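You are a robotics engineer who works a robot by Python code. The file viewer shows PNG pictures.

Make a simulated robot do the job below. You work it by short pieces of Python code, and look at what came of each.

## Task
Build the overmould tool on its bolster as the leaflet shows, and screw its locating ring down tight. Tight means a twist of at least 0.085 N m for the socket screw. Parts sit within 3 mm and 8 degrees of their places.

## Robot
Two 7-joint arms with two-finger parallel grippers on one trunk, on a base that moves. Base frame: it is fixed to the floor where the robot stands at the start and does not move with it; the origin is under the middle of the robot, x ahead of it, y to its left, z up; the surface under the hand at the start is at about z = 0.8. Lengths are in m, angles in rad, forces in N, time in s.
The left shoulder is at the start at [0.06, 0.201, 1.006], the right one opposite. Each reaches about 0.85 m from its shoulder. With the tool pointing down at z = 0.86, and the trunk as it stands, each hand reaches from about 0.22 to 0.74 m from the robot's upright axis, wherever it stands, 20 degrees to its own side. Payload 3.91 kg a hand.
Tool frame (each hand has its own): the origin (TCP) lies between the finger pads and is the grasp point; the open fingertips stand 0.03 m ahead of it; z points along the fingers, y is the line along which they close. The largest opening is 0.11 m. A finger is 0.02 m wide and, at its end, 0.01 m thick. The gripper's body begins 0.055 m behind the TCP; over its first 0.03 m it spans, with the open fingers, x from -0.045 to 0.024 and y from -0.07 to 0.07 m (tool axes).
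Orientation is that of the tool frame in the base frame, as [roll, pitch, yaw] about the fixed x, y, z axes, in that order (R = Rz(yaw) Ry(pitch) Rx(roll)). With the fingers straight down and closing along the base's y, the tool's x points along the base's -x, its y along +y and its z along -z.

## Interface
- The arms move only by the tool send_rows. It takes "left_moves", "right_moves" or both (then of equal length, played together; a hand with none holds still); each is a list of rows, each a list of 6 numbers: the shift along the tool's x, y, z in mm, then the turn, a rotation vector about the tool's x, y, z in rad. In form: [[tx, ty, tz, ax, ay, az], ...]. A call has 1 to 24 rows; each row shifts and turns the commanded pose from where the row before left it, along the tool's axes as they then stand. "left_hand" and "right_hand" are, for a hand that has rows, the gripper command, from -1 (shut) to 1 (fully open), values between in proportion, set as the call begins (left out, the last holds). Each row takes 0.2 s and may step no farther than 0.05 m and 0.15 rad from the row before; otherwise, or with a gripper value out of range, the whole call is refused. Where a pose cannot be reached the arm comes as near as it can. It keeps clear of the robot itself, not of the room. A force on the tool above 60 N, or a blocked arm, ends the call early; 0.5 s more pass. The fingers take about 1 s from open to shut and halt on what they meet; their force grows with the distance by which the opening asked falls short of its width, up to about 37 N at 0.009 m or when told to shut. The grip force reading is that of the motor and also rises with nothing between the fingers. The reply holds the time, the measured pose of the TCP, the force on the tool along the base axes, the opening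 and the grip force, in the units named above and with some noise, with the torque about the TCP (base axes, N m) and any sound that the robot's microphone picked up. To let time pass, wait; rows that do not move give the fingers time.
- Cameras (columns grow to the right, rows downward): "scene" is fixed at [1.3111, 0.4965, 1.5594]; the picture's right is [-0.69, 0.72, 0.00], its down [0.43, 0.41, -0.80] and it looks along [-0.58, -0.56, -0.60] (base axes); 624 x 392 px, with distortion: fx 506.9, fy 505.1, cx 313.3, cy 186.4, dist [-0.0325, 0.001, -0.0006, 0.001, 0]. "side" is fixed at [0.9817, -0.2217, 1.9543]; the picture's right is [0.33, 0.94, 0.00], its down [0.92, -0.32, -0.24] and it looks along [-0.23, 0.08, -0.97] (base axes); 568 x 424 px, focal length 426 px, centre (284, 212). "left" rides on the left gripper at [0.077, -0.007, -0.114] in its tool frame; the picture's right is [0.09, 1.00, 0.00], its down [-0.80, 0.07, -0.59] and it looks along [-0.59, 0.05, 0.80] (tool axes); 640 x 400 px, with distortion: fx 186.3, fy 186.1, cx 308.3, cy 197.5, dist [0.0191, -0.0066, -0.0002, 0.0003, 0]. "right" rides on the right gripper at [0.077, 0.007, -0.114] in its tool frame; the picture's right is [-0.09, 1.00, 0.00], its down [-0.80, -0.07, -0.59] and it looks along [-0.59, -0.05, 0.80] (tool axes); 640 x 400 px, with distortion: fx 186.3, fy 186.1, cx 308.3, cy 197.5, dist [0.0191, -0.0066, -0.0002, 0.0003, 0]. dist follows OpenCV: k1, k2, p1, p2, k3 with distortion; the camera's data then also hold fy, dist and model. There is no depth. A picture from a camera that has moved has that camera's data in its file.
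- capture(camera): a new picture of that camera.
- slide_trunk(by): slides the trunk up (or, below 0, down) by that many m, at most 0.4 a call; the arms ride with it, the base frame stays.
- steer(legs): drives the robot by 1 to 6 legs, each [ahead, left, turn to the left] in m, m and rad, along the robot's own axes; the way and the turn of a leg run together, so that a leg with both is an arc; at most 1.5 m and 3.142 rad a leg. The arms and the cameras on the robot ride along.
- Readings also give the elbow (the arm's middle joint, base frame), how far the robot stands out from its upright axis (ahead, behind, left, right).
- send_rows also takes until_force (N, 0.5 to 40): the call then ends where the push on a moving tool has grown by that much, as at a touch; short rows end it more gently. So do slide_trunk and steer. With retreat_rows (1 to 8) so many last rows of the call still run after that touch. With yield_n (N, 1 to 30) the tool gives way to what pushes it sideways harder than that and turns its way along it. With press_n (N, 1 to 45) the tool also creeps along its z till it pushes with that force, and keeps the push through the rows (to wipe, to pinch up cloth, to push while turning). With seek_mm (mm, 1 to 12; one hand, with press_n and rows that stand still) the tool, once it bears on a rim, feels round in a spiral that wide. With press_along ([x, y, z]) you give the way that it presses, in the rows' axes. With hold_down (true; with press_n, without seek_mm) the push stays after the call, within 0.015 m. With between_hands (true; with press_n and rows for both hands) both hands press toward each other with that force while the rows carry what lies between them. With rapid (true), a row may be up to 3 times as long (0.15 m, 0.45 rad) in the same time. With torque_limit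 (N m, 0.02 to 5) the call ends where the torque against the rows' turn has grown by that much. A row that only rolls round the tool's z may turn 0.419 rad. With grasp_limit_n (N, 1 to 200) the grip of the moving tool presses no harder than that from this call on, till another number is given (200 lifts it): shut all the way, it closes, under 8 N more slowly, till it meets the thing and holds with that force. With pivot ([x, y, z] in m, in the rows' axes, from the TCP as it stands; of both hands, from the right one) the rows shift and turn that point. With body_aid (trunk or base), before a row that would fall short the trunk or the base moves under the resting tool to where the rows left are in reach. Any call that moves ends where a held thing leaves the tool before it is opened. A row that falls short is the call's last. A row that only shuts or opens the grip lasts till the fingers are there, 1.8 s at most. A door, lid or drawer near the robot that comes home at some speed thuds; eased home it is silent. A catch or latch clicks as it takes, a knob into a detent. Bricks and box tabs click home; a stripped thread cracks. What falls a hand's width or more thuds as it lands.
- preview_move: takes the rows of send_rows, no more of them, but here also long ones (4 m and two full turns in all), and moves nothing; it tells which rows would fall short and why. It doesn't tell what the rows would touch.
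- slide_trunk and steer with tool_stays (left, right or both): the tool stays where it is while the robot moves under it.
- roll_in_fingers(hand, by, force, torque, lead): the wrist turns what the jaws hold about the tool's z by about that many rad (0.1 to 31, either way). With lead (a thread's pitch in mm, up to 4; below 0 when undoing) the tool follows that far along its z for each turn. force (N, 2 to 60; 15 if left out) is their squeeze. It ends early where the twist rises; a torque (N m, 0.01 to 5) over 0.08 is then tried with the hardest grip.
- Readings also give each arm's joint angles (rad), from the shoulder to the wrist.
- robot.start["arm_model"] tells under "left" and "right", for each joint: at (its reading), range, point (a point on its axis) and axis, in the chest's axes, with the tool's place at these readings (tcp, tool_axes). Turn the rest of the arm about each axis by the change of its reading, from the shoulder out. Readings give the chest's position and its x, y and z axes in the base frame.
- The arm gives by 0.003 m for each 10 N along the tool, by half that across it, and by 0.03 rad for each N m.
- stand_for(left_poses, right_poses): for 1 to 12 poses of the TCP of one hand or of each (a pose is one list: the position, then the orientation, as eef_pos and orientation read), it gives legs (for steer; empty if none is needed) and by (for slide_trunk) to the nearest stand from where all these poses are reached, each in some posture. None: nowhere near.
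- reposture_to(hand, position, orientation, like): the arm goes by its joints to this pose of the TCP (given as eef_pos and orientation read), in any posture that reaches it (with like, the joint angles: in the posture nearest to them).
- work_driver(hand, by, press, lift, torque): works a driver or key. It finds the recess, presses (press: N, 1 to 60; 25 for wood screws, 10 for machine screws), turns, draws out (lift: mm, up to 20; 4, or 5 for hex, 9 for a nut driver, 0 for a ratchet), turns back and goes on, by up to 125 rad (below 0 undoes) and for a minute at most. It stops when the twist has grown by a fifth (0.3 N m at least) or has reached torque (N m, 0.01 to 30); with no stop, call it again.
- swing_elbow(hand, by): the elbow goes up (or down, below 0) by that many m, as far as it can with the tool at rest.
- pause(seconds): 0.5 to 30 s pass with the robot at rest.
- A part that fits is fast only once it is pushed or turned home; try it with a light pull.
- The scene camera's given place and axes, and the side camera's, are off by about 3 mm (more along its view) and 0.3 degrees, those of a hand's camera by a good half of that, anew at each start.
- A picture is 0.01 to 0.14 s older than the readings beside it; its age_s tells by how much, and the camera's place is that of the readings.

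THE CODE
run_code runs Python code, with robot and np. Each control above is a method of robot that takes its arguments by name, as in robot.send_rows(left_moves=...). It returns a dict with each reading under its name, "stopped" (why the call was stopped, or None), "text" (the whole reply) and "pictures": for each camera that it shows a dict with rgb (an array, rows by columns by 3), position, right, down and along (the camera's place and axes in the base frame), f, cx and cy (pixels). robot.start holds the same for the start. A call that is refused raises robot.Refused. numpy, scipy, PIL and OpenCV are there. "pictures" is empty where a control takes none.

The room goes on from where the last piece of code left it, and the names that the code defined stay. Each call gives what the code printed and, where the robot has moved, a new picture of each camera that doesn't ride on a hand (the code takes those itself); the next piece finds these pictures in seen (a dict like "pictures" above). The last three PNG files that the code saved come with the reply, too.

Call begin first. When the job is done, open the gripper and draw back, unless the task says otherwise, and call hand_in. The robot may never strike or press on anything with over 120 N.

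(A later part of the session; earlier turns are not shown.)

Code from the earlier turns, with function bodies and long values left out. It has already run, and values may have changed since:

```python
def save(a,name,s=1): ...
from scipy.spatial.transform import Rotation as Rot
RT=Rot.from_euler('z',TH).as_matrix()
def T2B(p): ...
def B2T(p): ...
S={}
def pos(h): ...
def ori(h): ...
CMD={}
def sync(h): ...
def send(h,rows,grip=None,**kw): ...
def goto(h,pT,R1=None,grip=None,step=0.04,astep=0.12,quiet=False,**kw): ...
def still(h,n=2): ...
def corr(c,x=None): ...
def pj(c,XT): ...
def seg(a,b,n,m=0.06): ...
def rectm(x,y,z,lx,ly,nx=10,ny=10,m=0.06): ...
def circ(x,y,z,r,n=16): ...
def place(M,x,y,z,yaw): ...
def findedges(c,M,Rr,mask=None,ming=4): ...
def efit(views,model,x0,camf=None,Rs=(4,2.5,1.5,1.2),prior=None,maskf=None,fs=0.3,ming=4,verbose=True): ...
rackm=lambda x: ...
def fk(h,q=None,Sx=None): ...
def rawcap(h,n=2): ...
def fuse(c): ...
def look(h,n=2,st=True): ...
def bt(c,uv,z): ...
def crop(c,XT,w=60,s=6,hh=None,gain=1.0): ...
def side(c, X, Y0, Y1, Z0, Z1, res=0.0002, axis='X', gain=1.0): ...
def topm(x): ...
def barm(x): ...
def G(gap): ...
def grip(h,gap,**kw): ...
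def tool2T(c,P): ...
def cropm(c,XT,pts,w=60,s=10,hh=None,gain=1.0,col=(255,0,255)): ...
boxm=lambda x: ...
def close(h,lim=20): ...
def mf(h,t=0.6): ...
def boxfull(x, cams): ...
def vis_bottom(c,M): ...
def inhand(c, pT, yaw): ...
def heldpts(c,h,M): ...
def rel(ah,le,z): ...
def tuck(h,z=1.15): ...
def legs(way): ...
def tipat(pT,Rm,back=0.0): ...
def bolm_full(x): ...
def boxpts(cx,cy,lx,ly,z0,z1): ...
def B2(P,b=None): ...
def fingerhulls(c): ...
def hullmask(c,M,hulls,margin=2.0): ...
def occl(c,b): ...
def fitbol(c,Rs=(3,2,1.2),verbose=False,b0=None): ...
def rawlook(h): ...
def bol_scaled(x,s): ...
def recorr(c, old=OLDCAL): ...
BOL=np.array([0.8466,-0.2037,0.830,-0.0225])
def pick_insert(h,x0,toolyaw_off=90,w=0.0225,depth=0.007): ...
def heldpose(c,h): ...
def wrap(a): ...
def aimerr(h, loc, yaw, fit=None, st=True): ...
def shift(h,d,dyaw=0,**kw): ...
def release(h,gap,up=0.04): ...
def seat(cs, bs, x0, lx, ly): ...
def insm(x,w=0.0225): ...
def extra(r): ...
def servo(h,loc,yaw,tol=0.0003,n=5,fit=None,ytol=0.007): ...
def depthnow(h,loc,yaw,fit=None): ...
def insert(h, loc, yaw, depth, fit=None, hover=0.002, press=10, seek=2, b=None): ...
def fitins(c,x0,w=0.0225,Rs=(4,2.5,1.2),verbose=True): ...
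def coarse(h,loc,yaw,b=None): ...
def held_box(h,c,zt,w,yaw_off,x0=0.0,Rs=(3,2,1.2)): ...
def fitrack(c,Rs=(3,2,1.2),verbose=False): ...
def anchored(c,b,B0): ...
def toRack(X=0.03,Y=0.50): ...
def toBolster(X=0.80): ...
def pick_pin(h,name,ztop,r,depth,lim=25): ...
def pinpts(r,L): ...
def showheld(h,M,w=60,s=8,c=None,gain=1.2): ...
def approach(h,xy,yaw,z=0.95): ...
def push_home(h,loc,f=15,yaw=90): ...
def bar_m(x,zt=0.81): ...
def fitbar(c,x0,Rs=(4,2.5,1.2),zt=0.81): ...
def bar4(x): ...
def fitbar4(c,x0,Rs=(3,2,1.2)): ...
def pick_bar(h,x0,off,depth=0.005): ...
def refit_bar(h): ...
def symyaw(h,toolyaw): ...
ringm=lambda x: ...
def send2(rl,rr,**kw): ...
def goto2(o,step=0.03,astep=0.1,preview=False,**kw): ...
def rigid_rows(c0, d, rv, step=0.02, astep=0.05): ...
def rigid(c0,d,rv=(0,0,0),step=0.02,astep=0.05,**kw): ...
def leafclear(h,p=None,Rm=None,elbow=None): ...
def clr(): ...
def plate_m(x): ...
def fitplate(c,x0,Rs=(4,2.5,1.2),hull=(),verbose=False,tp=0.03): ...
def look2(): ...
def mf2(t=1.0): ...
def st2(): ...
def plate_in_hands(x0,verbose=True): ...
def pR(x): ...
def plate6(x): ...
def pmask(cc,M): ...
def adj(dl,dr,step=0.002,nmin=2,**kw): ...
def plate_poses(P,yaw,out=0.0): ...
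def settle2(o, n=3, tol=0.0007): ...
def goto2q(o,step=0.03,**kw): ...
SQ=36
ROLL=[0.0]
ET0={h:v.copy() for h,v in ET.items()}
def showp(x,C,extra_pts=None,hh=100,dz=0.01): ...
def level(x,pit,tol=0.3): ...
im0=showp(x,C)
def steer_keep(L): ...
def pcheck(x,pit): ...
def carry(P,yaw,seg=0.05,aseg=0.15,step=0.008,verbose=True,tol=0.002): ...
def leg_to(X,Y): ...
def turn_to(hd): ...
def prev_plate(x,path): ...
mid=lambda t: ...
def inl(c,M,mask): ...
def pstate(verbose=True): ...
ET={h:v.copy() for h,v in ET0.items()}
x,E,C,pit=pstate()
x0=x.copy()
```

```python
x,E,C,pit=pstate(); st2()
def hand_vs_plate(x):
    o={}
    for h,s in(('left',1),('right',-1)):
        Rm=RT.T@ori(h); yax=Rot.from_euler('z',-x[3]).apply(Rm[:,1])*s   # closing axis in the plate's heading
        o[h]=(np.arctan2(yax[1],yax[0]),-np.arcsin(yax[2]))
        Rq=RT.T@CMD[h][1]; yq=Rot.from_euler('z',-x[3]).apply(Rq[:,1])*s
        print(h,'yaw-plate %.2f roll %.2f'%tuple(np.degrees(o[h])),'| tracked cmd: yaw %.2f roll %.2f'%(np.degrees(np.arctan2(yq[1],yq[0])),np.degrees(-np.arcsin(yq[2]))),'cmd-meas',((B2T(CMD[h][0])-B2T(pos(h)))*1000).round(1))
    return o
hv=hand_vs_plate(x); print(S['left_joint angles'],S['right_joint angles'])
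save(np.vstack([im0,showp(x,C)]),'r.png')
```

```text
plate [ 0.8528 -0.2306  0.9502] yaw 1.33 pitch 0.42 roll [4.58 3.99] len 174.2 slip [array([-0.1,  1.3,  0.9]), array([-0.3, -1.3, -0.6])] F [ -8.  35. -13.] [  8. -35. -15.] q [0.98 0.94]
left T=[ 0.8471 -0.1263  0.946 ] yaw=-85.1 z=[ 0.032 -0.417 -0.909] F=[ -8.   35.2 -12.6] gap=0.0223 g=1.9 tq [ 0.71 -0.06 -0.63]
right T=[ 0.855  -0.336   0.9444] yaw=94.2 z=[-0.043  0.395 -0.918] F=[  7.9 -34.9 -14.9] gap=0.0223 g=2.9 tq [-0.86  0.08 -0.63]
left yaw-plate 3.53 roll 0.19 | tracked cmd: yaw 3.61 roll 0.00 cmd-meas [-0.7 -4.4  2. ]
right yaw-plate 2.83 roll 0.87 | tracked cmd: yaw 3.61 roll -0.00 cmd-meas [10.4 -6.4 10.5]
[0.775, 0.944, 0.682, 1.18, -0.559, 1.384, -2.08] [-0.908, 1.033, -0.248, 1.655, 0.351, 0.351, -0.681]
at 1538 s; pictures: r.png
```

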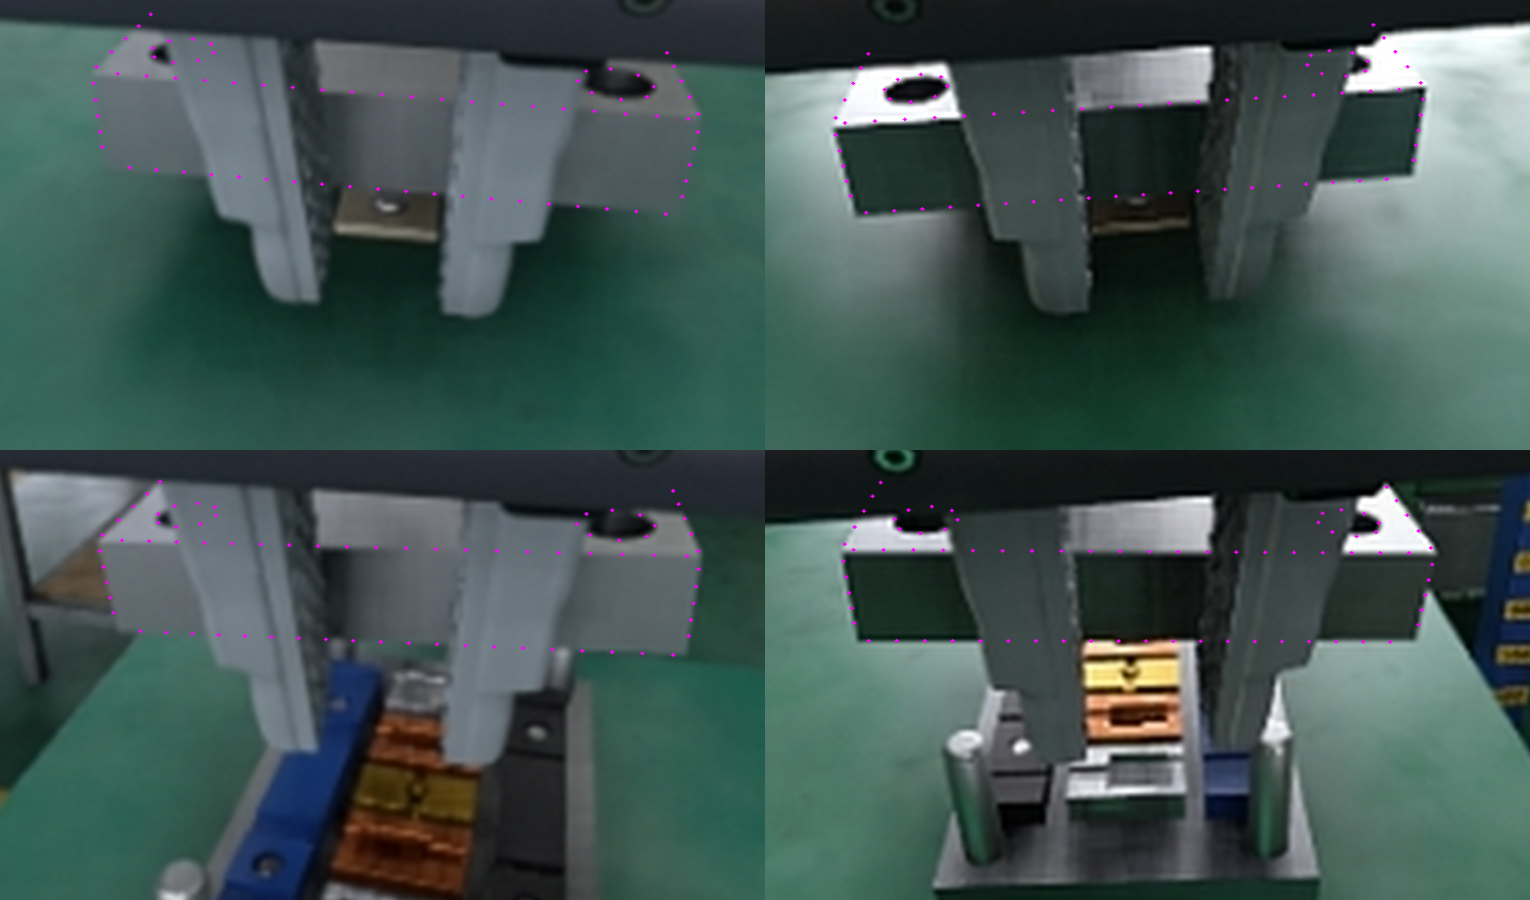

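```python
def hand_turn(rv,d=None,n=6,**kw):
    # rv, d: per hand rotation vector / shift (table axes) about the finger contact point
    R={}
    for h in('left','right'):
        p0,R0=CMD[h]; cp=p0+R0@[-0.01,0,0.022]; p,Rm=p0,R0; R[h]=[]; dd=np.zeros(3) if d is None else np.array(d[h])
        for i in range(1,n+1):
            Q=Rot.from_rotvec(T2B(rv[h])*i/n).as_matrix(); p1=cp+T2B(dd)*i/n+Q@(p0-cp); R1=Q@R0
            R[h].append([float(v) for v in np.r_[Rm.T@(p1-p)*1000,Rot.from_matrix(Rm.T@R1).as_rotvec()]]); p,Rm=p1,R1
        R[h].append([0]*6)
    r=send2(R['left'],R['right'],press_n=SQ,between_hands=True,**kw); return r
def pstate_wide():
    # re-acquire after a larger roll change
    best=None; ETk={h:v.copy() for h,v in ET.items()}; r0=ROLL[0]
    for dr in(0,-0.02,0.02,-0.04,0.04):
        for h in ET: ET[h]=ETk[h].copy()
        ROLL[0]=r0+dr
        try: out=pstate(False)
        except AssertionError: continue
        q=np.mean([inl(c,plate6(out[0]),pmask(c,plate6(out[0]))) for c in out[2].values()])
        if best is None or q>best[0]: best=(q,{h:v.copy() for h,v in ET.items()},ROLL[0])
        if q>0.85: break
    for h in ET: ET[h]=best[1][h]
    ROLL[0]=best[2]; return pstate()
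for k in range(2):
    hand_turn({h:(0,0,np.radians(-1.6)) for h in ET})
    x,E,C,pit=pstate_wide(); hv=hand_vs_plate(x); st2()
save(np.vstack([im0,showp(x,C)]),'r.png')
```

```text
plate [ 0.8527 -0.2302  0.9491] yaw 1.16 pitch 0.46 roll [4.69 4.25] len 173.9 slip [array([0.1, 1.4, 0.9]), array([ 0. , -1.5, -0.9])] F [ -5.  35. -13.] [  5. -35. -14.] q [0.96 0.91]
left yaw-plate 2.80 roll 0.03 | tracked cmd: yaw 2.19 roll 0.00 cmd-meas [-1.4 -5.3  4.1]
right yaw-plate 1.47 roll 0.77 | tracked cmd: yaw 2.19 roll -0.00 cmd-meas [11.9 -6.7 12. ]
left T=[ 0.8484 -0.1255  0.9439] yaw=-86.0 z=[ 0.028 -0.416 -0.909] F=[ -4.7  35.5 -13.4] gap=0.0223 g=2.0 tq [ 0.76 -0.12 -0.33]
right T=[ 0.853  -0.3358  0.9429] yaw=92.6 z=[-0.031  0.399 -0.916] F=[  5.5 -34.9 -14.5] gap=0.0222 g=2.0 tq [-0.84  0.16 -0.59]
plate [ 0.8521 -0.23    0.9497] yaw 0.09 pitch 0.84 roll [4.33 3.34] len 174.3 slip [array([0.1, 1.5, 0.6]), array([ 0.4, -1. , -0.8])] F [ -4.  36. -14.] [  3. -35. -14.] q [0.97 0.99]
left yaw-plate 2.80 roll -0.14 | tracked cmd: yaw 1.66 roll 0.00 cmd-meas [-1.6 -4.9  2.6]
right yaw-plate 0.90 roll 0.82 | tracked cmd: yaw 1.66 roll -0.00 cmd-meas [13.  -7.4 12.5]
left T=[ 0.8491 -0.1258  0.9454] yaw=-87.1 z=[ 0.023 -0.414 -0.91 ] F=[ -4.   36.1 -14. ] gap=0.0223 g=1.9 tq [ 0.76 -0.14 -0.1 ]
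right T=[ 0.8514 -0.3351  0.9424] yaw=91.0 z=[-0.02   0.397 -0.918] F=[  3.4 -35.4 -14. ] gap=0.0222 g=2.1 tq [-0.86  0.15 -0.59]
at 1542 s; pictures: scene, side, r.png
```

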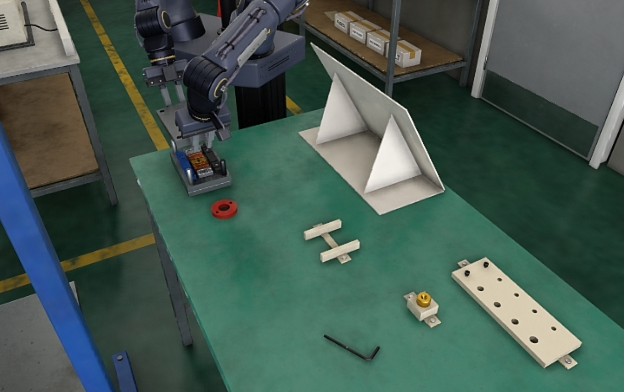

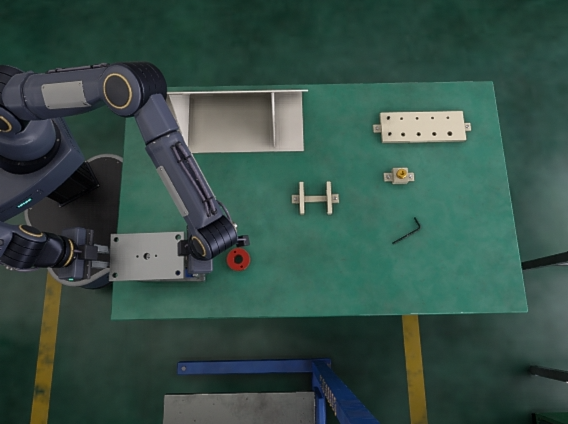

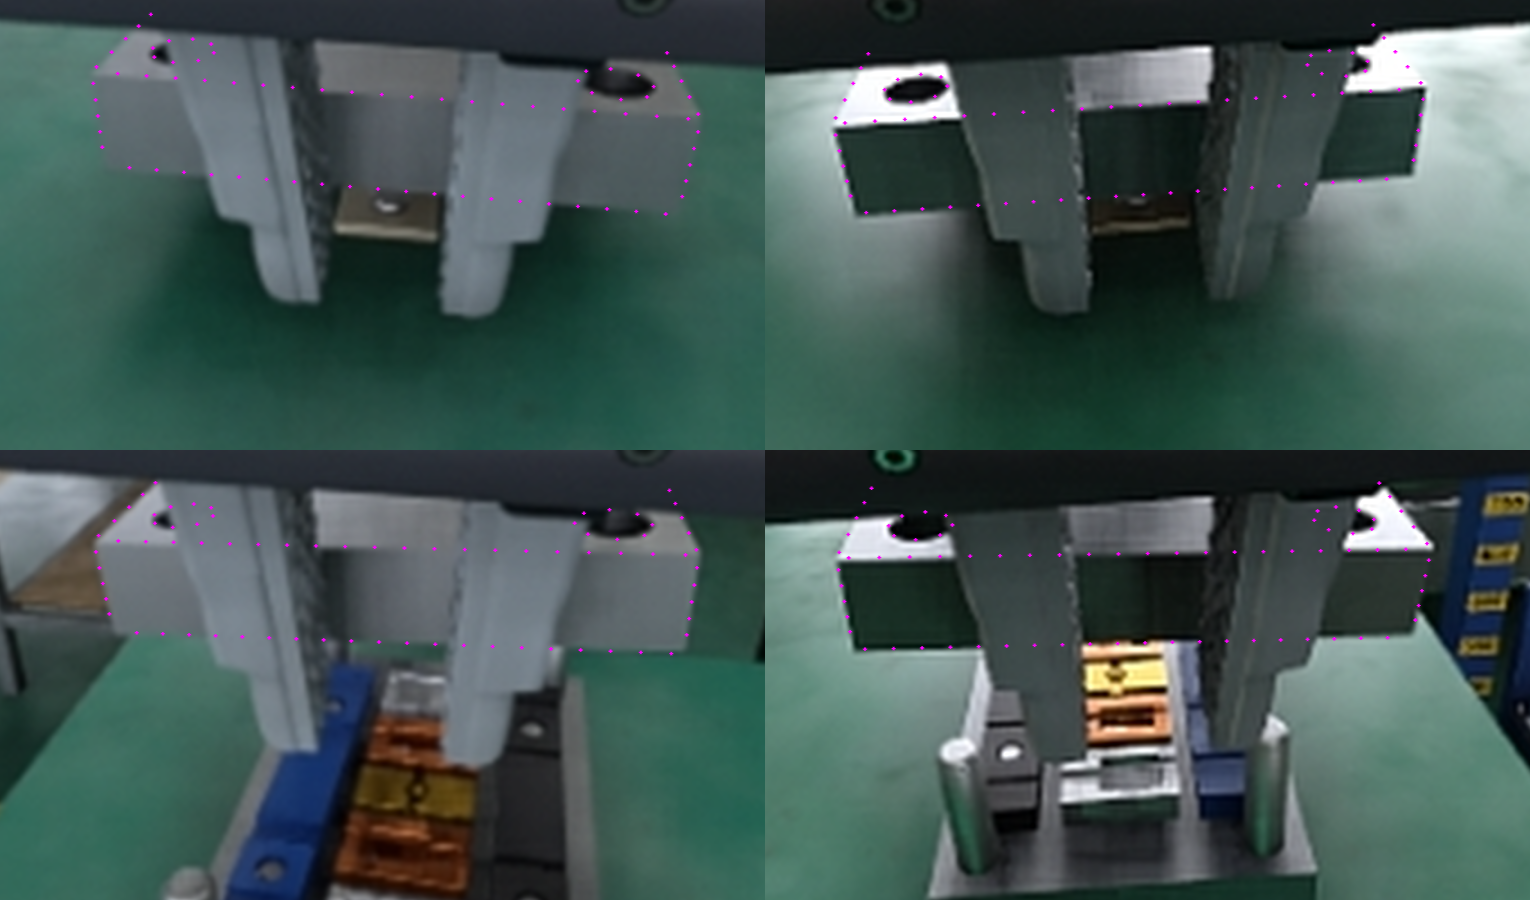

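```python
hand_turn({'left':(0,0,0),'right':(0,0,np.radians(-2.0))}); x,E,C,pit=pstate_wide(); st2()
for k in range(2):
    a=-ROLL[0]*(0.5 if k==0 else 1.0)
    hand_turn({h:(0,a,0) for h in ET}); ROLL[0]+=a; x,E,C,pit=pstate_wide(); st2()
hv=hand_vs_plate(x); print(S['right_joint angles'])
save(np.vstack([im0,showp(x,C)]),'r.png')
```

```text
plate [ 0.852  -0.2304  0.9491] yaw 0.40 pitch 0.94 roll [3.64 3.39] len 173.7 slip [array([-0.2,  1. ,  0.8]), array([ 0.7, -1.3, -1. ])] F [ -4.  36. -14.] [  3. -36. -15.] q [0.99 0.9 ]
left T=[ 0.8495 -0.1259  0.9455] yaw=-87.5 z=[ 0.021 -0.417 -0.909] F=[ -3.7  36.1 -13.6] gap=0.0222 g=2.1 tq [ 0.72 -0.07 -0.34]
right T=[ 0.8511 -0.3351  0.9423] yaw=89.6 z=[-0.009  0.399 -0.917] F=[  3.  -36.5 -14.7] gap=0.0222 g=1.6 tq [-0.82  0.08 -0.26]
plate [ 0.8519 -0.2299  0.9501] yaw 0.26 pitch 0.62 roll [2.23 1.52] len 174.4 slip [array([0. , 1.1, 0.6]), array([ 0.5, -1.2, -1. ])] F [ -3.  36. -13.] [  4. -37. -15.] q [0.97 0.94]
left T=[ 0.849  -0.1258  0.9453] yaw=-87.4 z=[ 0.045 -0.416 -0.908] F=[ -3.5  35.8 -13.4] gap=0.0222 g=2.1 tq [ 0.75  0.02 -0.2 ]
right T=[ 0.8519 -0.3343  0.9438] yaw=89.7 z=[ 0.023  0.399 -0.917] F=[  4.  -37.4 -14.7] gap=0.0222 g=2.2 tq [-0.79  0.07 -0.39]
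plate [ 0.8518 -0.2308  0.9501] yaw 0.24 pitch 0.78 roll [ 0.42 -0.09] len 174.3 slip [array([0. , 1.1, 0.7]), array([ 0.7, -1.2, -1.1])] F [ -3.  36. -13.] [  3. -36. -13.] q [0.96 0.94]
left T=[ 0.8488 -0.1264  0.9454] yaw=-87.5 z=[ 0.074 -0.411 -0.909] F=[ -2.7  36.4 -12.7] gap=0.0222 g=1.6 tq [ 0.76 -0.04 -0.25]
right T=[ 0.8514 -0.3349  0.9434] yaw=89.6 z=[ 0.047  0.398 -0.916] F=[  2.5 -36.1 -13. ] gap=0.0222 g=2.2 tq [-0.75  0.08 -0.29]
left yaw-plate 2.25 roll -3.53 | tracked cmd: yaw 1.51 roll -3.63 cmd-meas [-2.3 -4.3  2.6]
right yaw-plate -0.63 roll -2.76 | tracked cmd: yaw -0.49 roll -3.63 cmd-meas [11.4 -7.6 11.5]
[-1.033, 1.054, -0.347, 1.681, 0.37, 0.298, -0.565]
at 1547 s; pictures: scene, side, r.png
```

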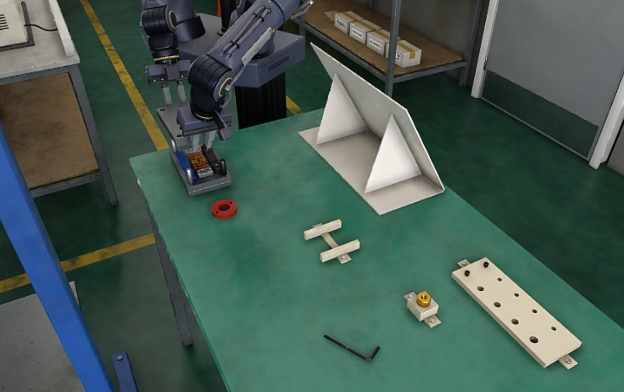

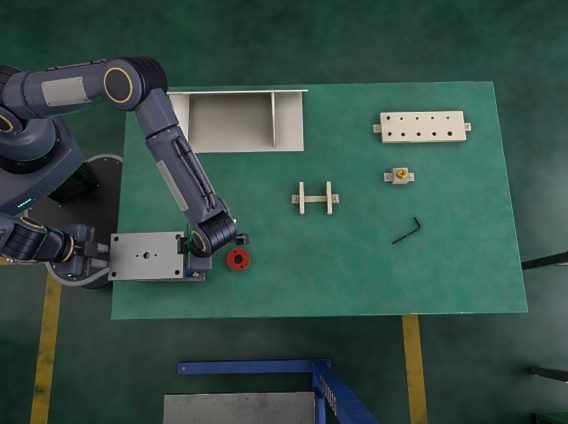

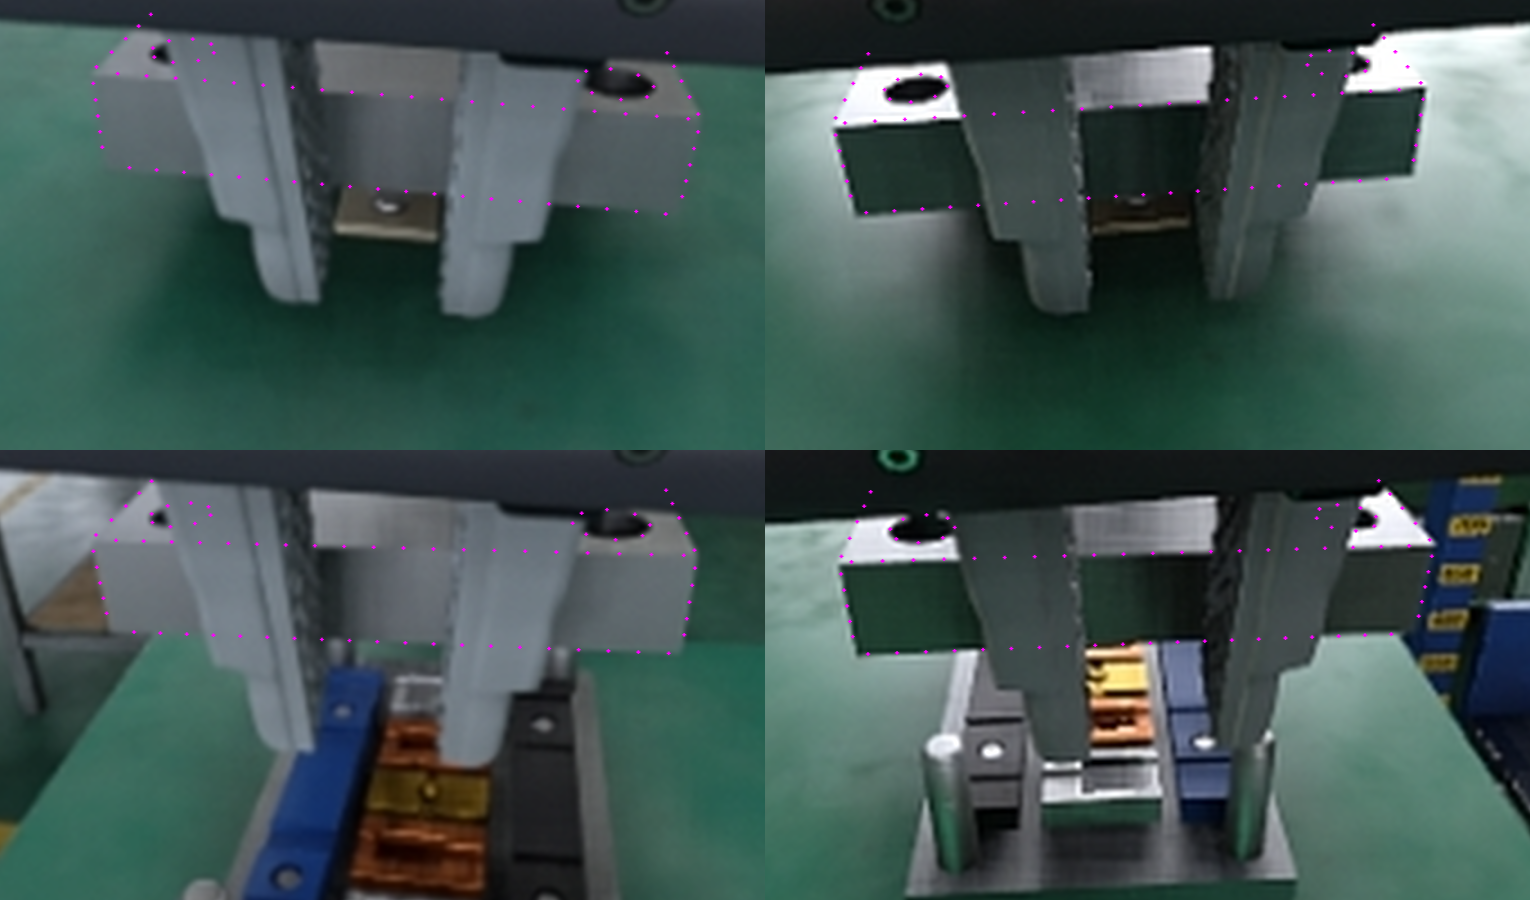

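```python
ET0={h:v.copy() for h,v in ET.items()}
prev_plate(x,[(np.r_[BOL[:2],z],BOL[3]) for z in(0.95,0.92,0.89,0.855)])
x,E,C,pit=carry(np.r_[BOL[:2],0.94],BOL[3],seg=0.02,tol=0.002); print(S['right_joint angles'])
x,E,C,pit=carry(np.r_[BOL[:2],0.900],BOL[3],seg=0.015,step=0.005,tol=0.002); clr(); st2(); print(S['right_joint angles'])
pil=np.vstack([place(circ(a*0.042,s*0.074,z,0.007 if (a,s)==(-1,1) else 0.006,10),*BOL) for a in(1,-1) for s in(1,-1) for z in(0.0,0.042)]+[place(rectm(0,0,0,0.11,0.174,10,10),*BOL)])
save(showp(x,C,pil,130,0.025),'r.png')
```

```text
every row is in reach
plate [ 0.8518 -0.2308  0.95  ] yaw 0.24 pitch 0.76 roll [ 0.42 -0.09] len 174.2 slip [array([-0. , -0. ,  0.1]), array([-0.,  0.,  0.])] F [ -3.  36. -13.] [  3. -36. -13.] q [0.99 0.94]
plate [ 0.8474 -0.2122  0.943 ] yaw -0.78 pitch -0.13 roll [ 0.27 -0.46] len 174.7 slip [array([ 0.3,  0.1, -0.2]), array([-0.3,  0. ,  0.2])] F [ -3.  36. -14.] [  3. -35. -13.] q [0.93 0.98]
plate [ 0.8461 -0.2038  0.9399] yaw -0.96 pitch 0.56 roll [ 0.19 -0.22] len 174.8 slip [array([ 0.2,  0. , -0.1]), array([-0.1, -0.1,  0. ])] F [ -2.  37. -14.] [  2. -37. -14.] q [0.93 1.  ]
[-1.072, 1.136, -0.374, 1.581, 0.384, 0.33, -0.501]
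plate [ 0.8461 -0.2038  0.9399] yaw -0.95 pitch 0.55 roll [ 0.14 -0.22] len 174.7 slip [array([ 0.1, -0. , -0. ]), array([-0.1, -0.1,  0. ])] F [ -2.  37. -14.] [  2. -37. -14.] q [0.94 1.  ]
plate [ 0.8461 -0.2033  0.9246] yaw -1.24 pitch -0.21 roll [ 0.15 -0.32] len 174.0 slip [array([ 0.4,  0. , -0.2]), array([-0.5,  0. ,  0.2])] F [ -2.  36. -14.] [  3. -37. -14.] q [0.91 0.91]
plate [ 0.8465 -0.2043  0.9094] yaw -0.73 pitch 0.27 roll [ 0.08 -0.04] len 173.2 slip [array([ 0. , -0.1, -0. ]), array([-0.2, -0.1,  0.1])] F [ -4.  36. -14.] [  1. -35. -14.] q [0.91 0.98]
plate [ 0.8465 -0.2034  0.9006] yaw -2.19 pitch 0.16 roll [ 0.29 -0.75] len 173.8 slip [array([ 0.4,  0.2, -0.4]), array([-0.4,  0.2,  0.4])] F [ -3.  36. -15.] [  2. -36. -14.] q [0.9  0.92]
plate [ 0.8465 -0.2034  0.8991] yaw -1.16 pitch -0.14 roll [ 0.23 -0.74] len 173.1 slip [array([ 0.5,  0.1, -0.4]), array([-0.5,  0.3,  0.4])] F [ -2.  35. -15.] [  2. -37. -14.] q [0.87 0.98]
leaflet clearance hand/arm {'left': array([0.276, 0.065]), 'right': array([0.279, 0.295])}
left T=[ 0.846  -0.0998  0.8926] yaw=-88.8 z=[ 0.067 -0.417 -0.906] F=[ -2.   35.2 -14.6] gap=0.0222 g=2.1 tq [ 0.79  0.11 -0.26]
right T=[ 0.8442 -0.3081  0.8938] yaw=88.5 z=[ 0.062  0.392 -0.918] F=[  2.3 -37.  -13.8] gap=0.0223 g=2.2 tq [-0.76 -0.07 -0.43]
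[-1.025, 1.216, -0.332, 1.564, 0.382, 0.258, -0.52]
at 1553 s; pictures: scene, side, r.png
```

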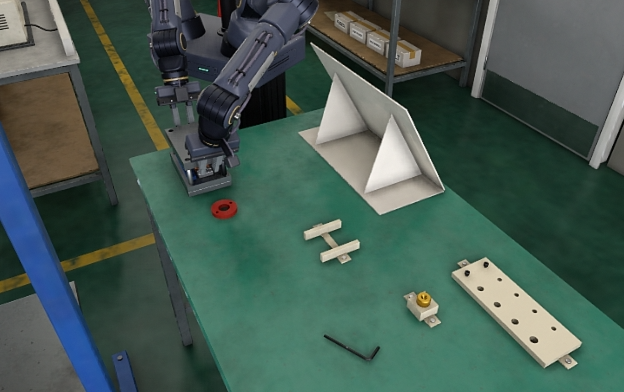

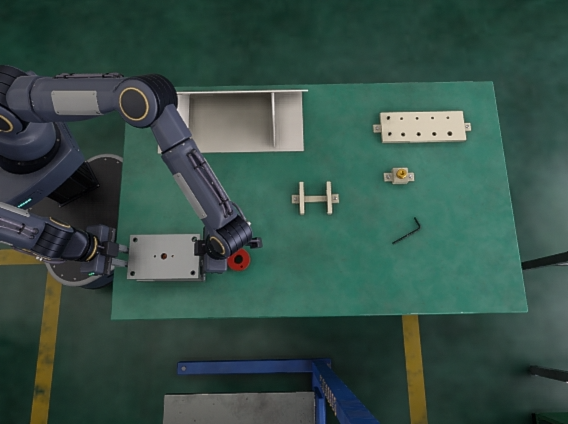

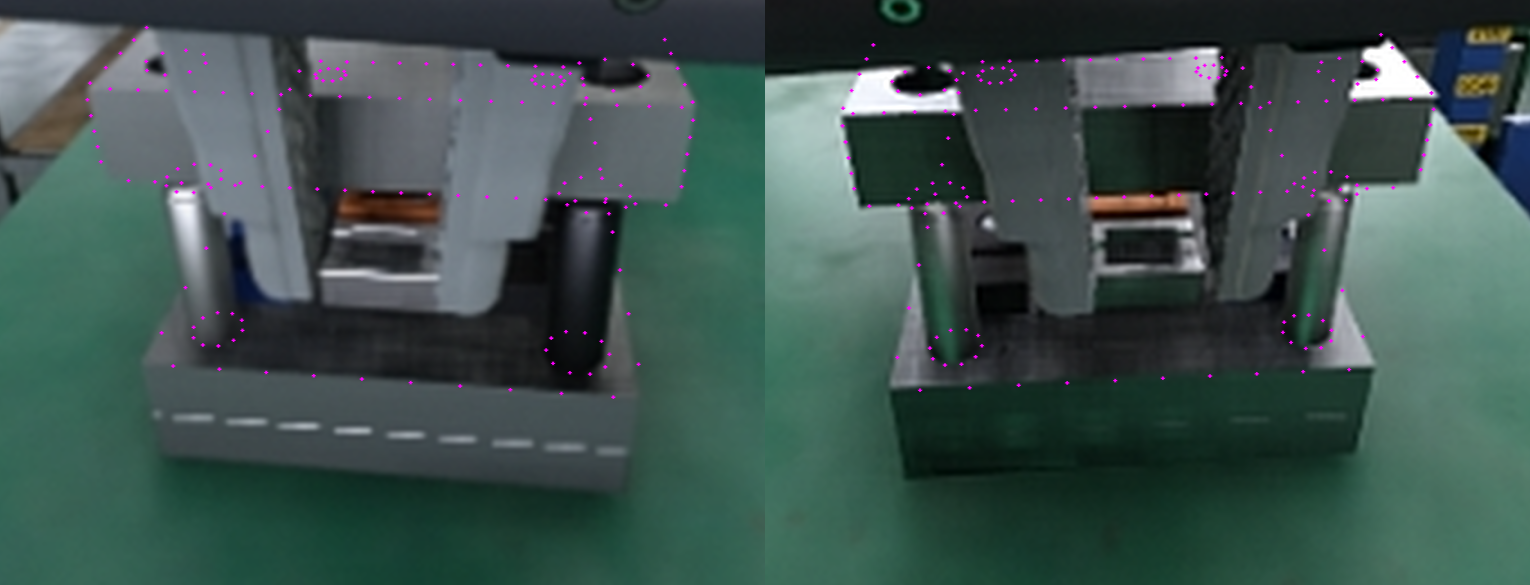

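```python
BE=np.vstack([seg((-0.055,s*0.087,z),(0.055,s*0.087,z),40,0.02) for s in(1,-1) for z in(0,-0.03)]+[seg((a*0.055,s*0.087,0),(a*0.055,s*0.06,0),10) for s in(1,-1) for a in(1,-1)]+[seg((a*0.055,s*0.087,0),(a*0.055,s*0.087,-0.03),14,0.08) for s in(1,-1) for a in(1,-1)])
def rel_err(x,E,C):
    o={}
    for h,s in(('left',1),('right',-1)):
        c=C[h]; M0=BE[BE[:,1]*s>0]
        hull=fingerhulls(c)+[boxpts(0,0,0.11,0.174,-0.02,0)@pR(x).T+x[:3]]+[B2(boxpts(a*0.042,s*0.074,0.014,0.014,0,0.042)) for a in(1,-1)]
        y=efit([c],lambda y:place(M0,*y,BOL[3]),BOL[:3],maskf=lambda cc,M:hullmask(cc,M,hull,1.0),Rs=(2,1.5,1.2),prior=[0.002]*3,verbose=False)
        o[h]=Rot.from_euler('z',BOL[3]).apply([0,s*0.087,0])+y-E[h]
    print('  bolster end - plate end (mm)',{h:(v*1000).round(2) for h,v in o.items()})
    return o
def trim(zt,gain=0.8,n=3,tol=0.0005):
    for i in range(n):
        x,E,C,pit=pstate(); pcheck(x,pit); o=rel_err(x,E,C)
        dy=(o['left'][1]+o['right'][1])/2
        d={h:np.array([o[h][0],dy,o[h][2]+zt]) for h in o}
        if max(np.abs(v[:2]).max() for v in d.values())<tol and abs(d['left'][2]-d['right'][2])<0.001 and abs(d['left'][2])<0.0012: break
        if i<n-1: adj(d['left']*gain,d['right']*gain,nmin=3)
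    return x,E,C,pit
x,E,C,pit=trim(0.066,n=5)
save(showp(x,C,pil,130,0.025),'r.png')
```

```text
plate [ 0.8465 -0.2035  0.8991] yaw -1.15 pitch -0.14 roll [ 0.16 -0.73] len 173.0 slip [array([ 0.4,  0.1, -0.4]), array([-0.5,  0.3,  0.4])] F [ -2.  35. -15.] [  2. -37. -14.] q [0.88 0.98]
  bolster end - plate end (mm) {'left': array([  1.51,  -0.58, -69.14]), 'right': array([ -0.39,   0.16, -69.16])}
['stops so far: 1']
plate [ 0.8461 -0.2039  0.897 ] yaw -0.77 pitch -0.22 roll [-0.07 -0.38] len 174.2 slip [array([ 0.2, -0.2, -0.2]), array([-0.4, -0. ,  0.2])] F [ -4.  36. -14.] [  4. -36. -13.] q [0.9 1. ]
  bolster end - plate end (mm) {'left': array([  1.27,  -0.05, -67.02]), 'right': array([ -0.4 ,   0.28, -67.41])}
['stops so far: 1']
plate [ 0.8468 -0.2037  0.8966] yaw -0.78 pitch -0.08 roll [-0.21 -0.2 ] len 172.5 slip [array([ 0.2, -0.3, -0.1]), array([-0.3, -0.1,  0.2])] F [ -4.  35. -14.] [  4. -36. -14.] q [0.87 1.  ]
  bolster end - plate end (mm) {'left': array([  0.03,   0.02, -66.24]), 'right': array([ -1.2 ,   0.33, -66.74])}
['stops so far: 1']
plate [ 0.847  -0.204   0.8956] yaw -1.12 pitch -0.01 roll [-0.13 -0.31] len 172.2 slip [array([ 0.1, -0.3, -0.1]), array([-0.3, -0.1,  0.2])] F [ -4.  37. -14.] [  4. -36. -14.] q [0.91 0.91]
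  bolster end - plate end (mm) {'left': array([ -0.03,  -0.03, -65.75]), 'right': array([ -0.45,   0.38, -65.52])}
at 1556 s; pictures: scene, side, r.png
```

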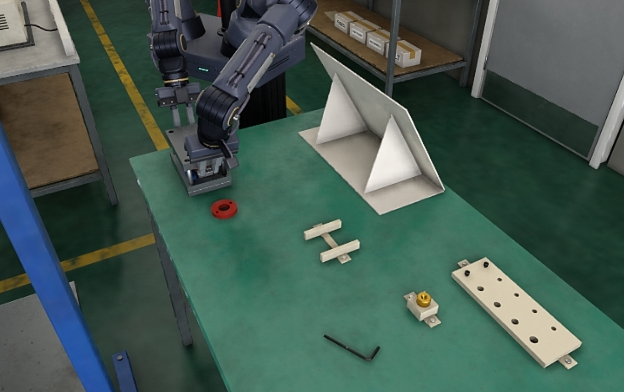

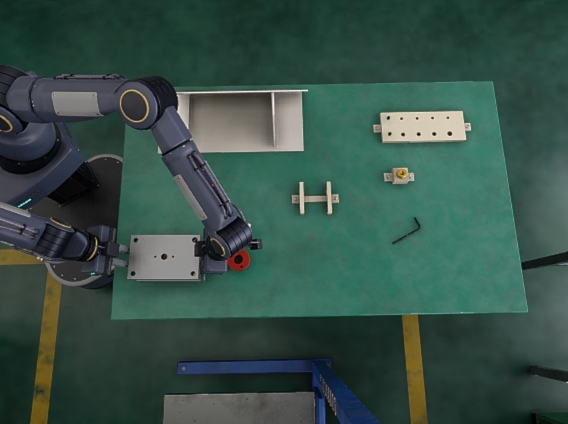

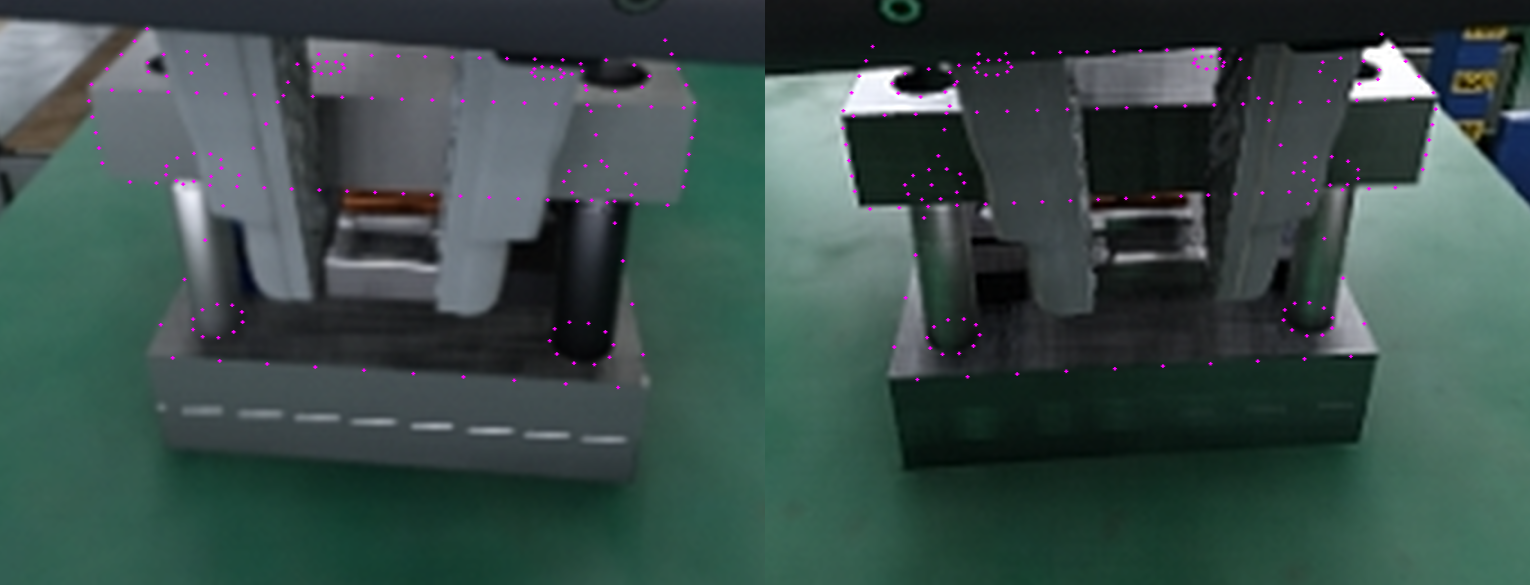

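```python
def down_step(dz=0.003,lat=0.5):
    x,E,C,pit=pstate(False); o=rel_err(x,E,C); dy=(o['left'][1]+o['right'][1])/2; tz=(o['left'][2]-o['right'][2])/2
    adj((o['left'][0]*lat,dy*lat,-dz+tz*0.6),(o['right'][0]*lat,dy*lat,-dz-tz*0.6),step=0.001)
    x,E,C,pit=pstate(); return x,E,C,pit
for k in range(6):
    x,E,C,pit=down_step(0.003,0.5 if k<2 else 0)
    if max(S['left_force'][2],S['right_force'][2])>-7: print('load dropped'); break
o=rel_err(x,E,C)
save(showp(x,C,None,130,0.025),'r.png')
```

```text
bolster end - plate end (mm) {'left': array([ -0.13,   0.01, -65.68]), 'right': array([ -0.43,   0.38, -65.54])}
['stops so far: 1']
plate [ 0.8467 -0.2031  0.8935] yaw -0.97 pitch 0.53 roll [-0.21 -0.28] len 173.0 slip [array([ 0.1, -0.3, -0. ]), array([-0.1, -0.1,  0.2])] F [ -4.  38. -14.] [  4. -36. -13.] q [0.8  0.91]
  bolster end - plate end (mm) {'left': array([  0.36,  -0.8 , -63.75]), 'right': array([ -0.14,  -0.36, -62.72])}
['stops so far: 1']
plate [ 0.8461 -0.2038  0.8899] yaw -1.78 pitch 0.05 roll [ 0.   -0.49] len 173.5 slip [array([ 0.3, -0. , -0.2]), array([-0.4,  0.2,  0.5])] F [ -4.  36. -15.] [  5. -37. -14.] q [0.91 0.91]
  bolster end - plate end (mm) {'left': array([  0.23,  -0.52, -60.15]), 'right': array([  0.83,   0.01, -59.62])}
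['stops so far: 1']
plate [ 0.8461 -0.2031  0.8861] yaw -1.65 pitch -0.00 roll [ 0.08 -0.64] len 174.0 slip [array([ 0.2, -0.1, -0.1]), array([-0.4,  0.2,  0.4])] F [ -4.  37. -13.] [  4. -36. -14.] q [0.94 0.97]
  bolster end - plate end (mm) {'left': array([  0.07,  -0.59, -56.48]), 'right': array([  0.23,  -0.22, -56.57])}
['stops so far: 1']
plate [ 0.8459 -0.2035  0.8831] yaw -1.26 pitch -0.33 roll [-0.11 -0.49] len 174.5 slip [array([ 0.4, -0.2, -0.2]), array([-0.4,  0. ,  0.4])] F [ -4.  37. -15.] [  4. -38. -14.] q [0.91 0.98]
  bolster end - plate end (mm) {'left': array([  0.38,  -0.55, -52.8 ]), 'right': array([  0.32,  -0.3 , -53.88])}
['stops so far: 1']
plate [ 0.8461 -0.2043  0.88  ] yaw -1.05 pitch -0.23 roll [-0.31 -0.34] len 173.2 slip [array([ 0.1, -0.4,  0.1]), array([-0.3, -0.1,  0.3])] F [ -4.  35. -14.] [  5. -35. -14.] q [0.9 1. ]
  bolster end - plate end (mm) {'left': array([  0.17,   0.3 , -50.27]), 'right': array([  0.05,   0.28, -50.99])}
['stops so far: 1']
plate [ 0.8465 -0.204   0.8781] yaw -1.28 pitch 0.23 roll [-0.28 -0.38] len 173.3 slip [array([ 0. , -0.3,  0.1]), array([-0.2, -0.1,  0.2])] F [ -4.  35. -15.] [  4. -35. -14.] q [0.96 0.92]
  bolster end - plate end (mm) {'left': array([ -0.35,   0.41, -47.69]), 'right': array([ -0.15,   0.4 , -47.63])}
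at 1563 s; pictures: scene, side, r.png
```

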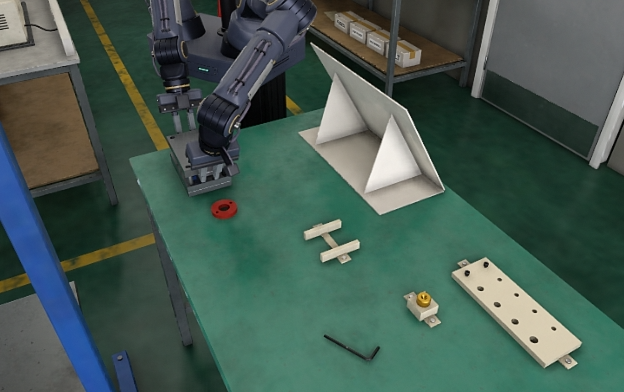

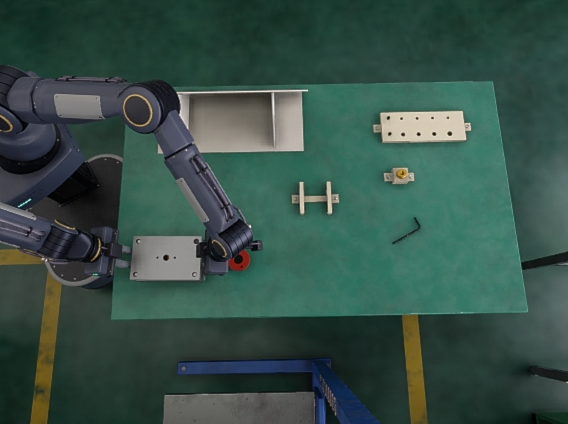

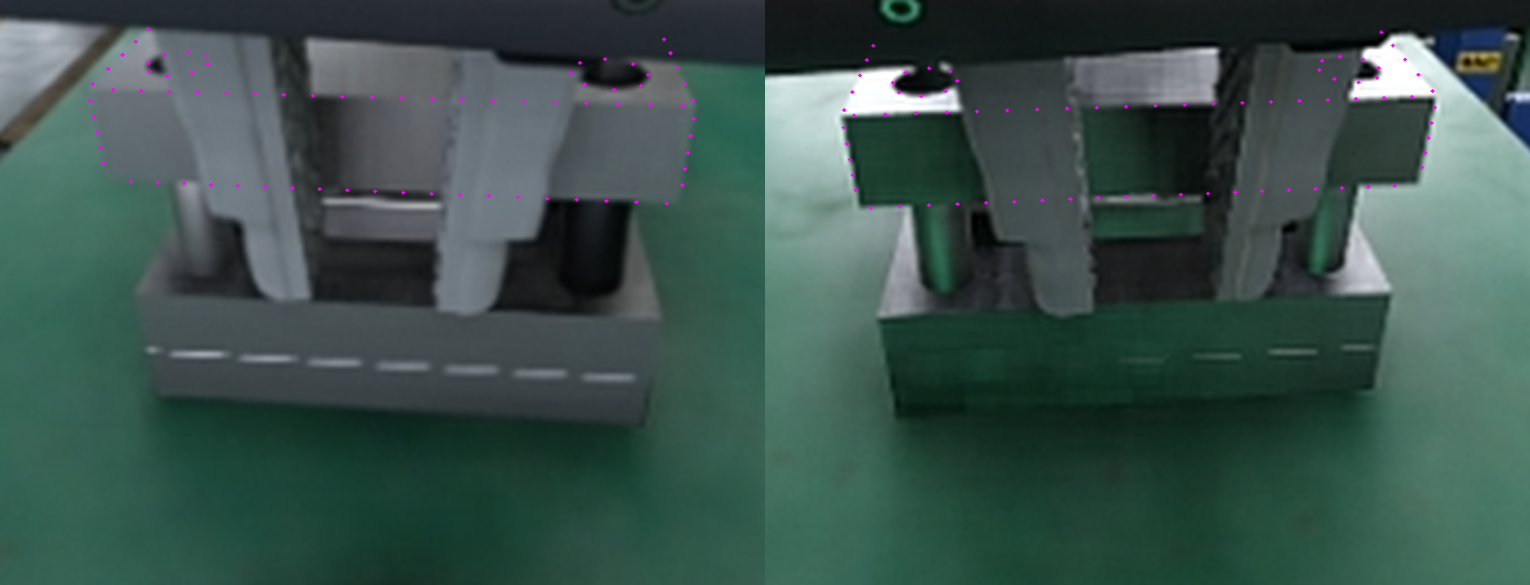

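```python
import inspect
for i in range(3):
    try:
        x,E,C,pit=down_step(0.003,0)
    except AssertionError as e:
        print('assert',e); break
    fz=[S['left_force'][2],S['right_force'][2]]
    if min(-fz[0],-fz[1])<8: print('load dropped'); break
print(B2T(pos('left')),B2T(pos('right')))
clr()
cl,cr=look2()
save(np.vstack([cl['rgb'],cr['rgb']]),'a.png')
```

```text
bolster end - plate end (mm) {'left': array([ -0.36,   0.4 , -47.67]), 'right': array([ -0.14,   0.4 , -47.63])}
['stops so far: 1']
plate [ 0.8469 -0.2034  0.8746] yaw -1.73 pitch 0.53 roll [-0.04 -0.67] len 174.1 slip [array([ 0.2, -0. , -0.1]), array([-0.2,  0.2,  0.4])] F [ -4.  38. -14.] [  4. -38. -15.] q [0.85 0.95]
  bolster end - plate end (mm) {'left': array([ -0.59,   0.11, -44.85]), 'right': array([ -0.1 ,   0.17, -43.91])}
['stops so far: 1']
plate [ 0.8473 -0.2032  0.8717] yaw -1.06 pitch -0.07 roll [-0.22 -0.32] len 173.7 slip [array([ 0.1, -0.3,  0.1]), array([-0.2, -0.1,  0.3])] F [ -5.  37. -13.] [  4. -36. -14.] q [0.91 0.99]
  bolster end - plate end (mm) {'left': array([ -0.26,  -0.59, -41.58]), 'right': array([ -0.33,  -0.31, -41.74])}
['stops so far: 1']
plate [ 0.8473 -0.2042  0.8685] yaw -1.54 pitch -0.26 roll [-0.02 -0.46] len 173.2 slip [array([ 0.2, -0.2,  0. ]), array([-0.3,  0. ,  0.4])] F [ -5.  37. -14.] [  3. -36. -14.] q [0.96 0.92]
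[ 0.8481 -0.1009  0.8626] [ 0.8427 -0.3089  0.8644]
leaflet clearance hand/arm {'left': array([0.275, 0.056]), 'right': array([0.281, 0.295])}
at 1566 s; pictures: scene, side, a.png
```

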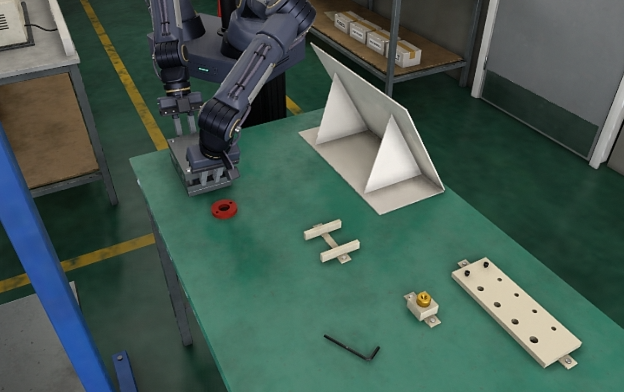

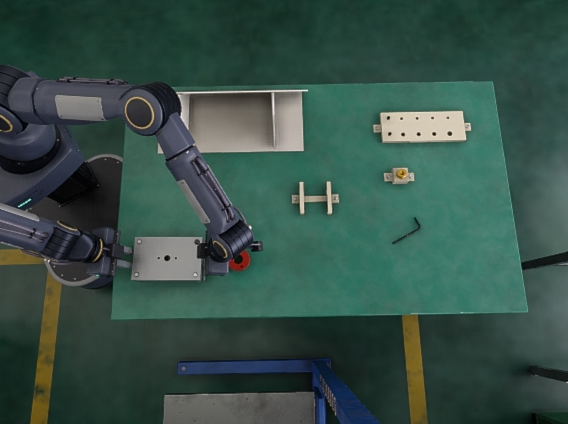

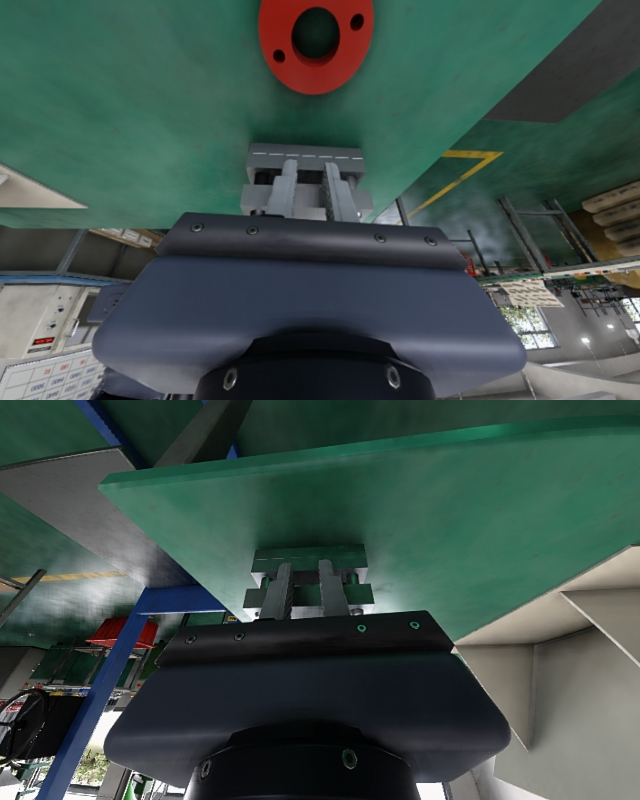

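```python
for i in range(3):
    try:
        x,E,C,pit=down_step(0.0025,0)
    except AssertionError as e:
        print('assert',e); break
    fz=[S['left_force'][2],S['right_force'][2]]
    if min(-fz[0],-fz[1])<8: print('load dropped'); break
print(B2T(pos('left')),B2T(pos('right')))
clr()
cl,cr=look2()
save(np.vstack([crop(cl,[220,110,400,250],4) if False else cl['rgb'][110:250,200:420],cr['rgb'][110:250,200:420]]).repeat(4,0).repeat(4,1),'a.png')
```

```text
bolster end - plate end (mm) {'left': array([ -0.75,  -0.18, -38.06]), 'right': array([ -0.22,   0.28, -37.75])}
['stops so far: 1']
plate [ 0.8463 -0.2036  0.8656] yaw -1.43 pitch 0.18 roll [-0.03 -0.43] len 173.7 slip [array([ 0.2, -0.1, -0.1]), array([-0.2, -0. ,  0.3])] F [ -5.  36. -14.] [  4. -37. -14.] q [0.81 0.94]
  bolster end - plate end (mm) {'left': array([ -0.26,  -0.25, -36.25]), 'right': array([  0.23,  -0.  , -36.21])}
['stops so far: 1']
plate [ 0.8467 -0.2033  0.8637] yaw -1.68 pitch -0.29 roll [ 0.01 -0.55] len 173.3 slip [array([ 0.3, -0.1, -0.1]), array([-0.4,  0.1,  0.4])] F [ -5.  37. -14.] [  4. -37. -15.] q [0.93 0.97]
  bolster end - plate end (mm) {'left': array([ -0.36,  -0.79, -34.  ]), 'right': array([  0.32,  -0.14, -33.89])}
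['stops so far: 1']
plate [ 0.8467 -0.2035  0.8626] yaw -1.45 pitch -0.01 roll [-0.19 -0.42] len 172.6 slip [array([ 0.1, -0.2,  0. ]), array([-0.3, -0. ,  0.3])] F [ -5.  35. -12.] [  4. -36. -14.] q [0.99 0.98]
[ 0.8476 -0.1003  0.8558] [ 0.8434 -0.3081  0.858 ]
leaflet clearance hand/arm {'left': array([0.272, 0.056]), 'right': array([0.278, 0.296])}
at 1569 s; pictures: scene, side, a.png
```

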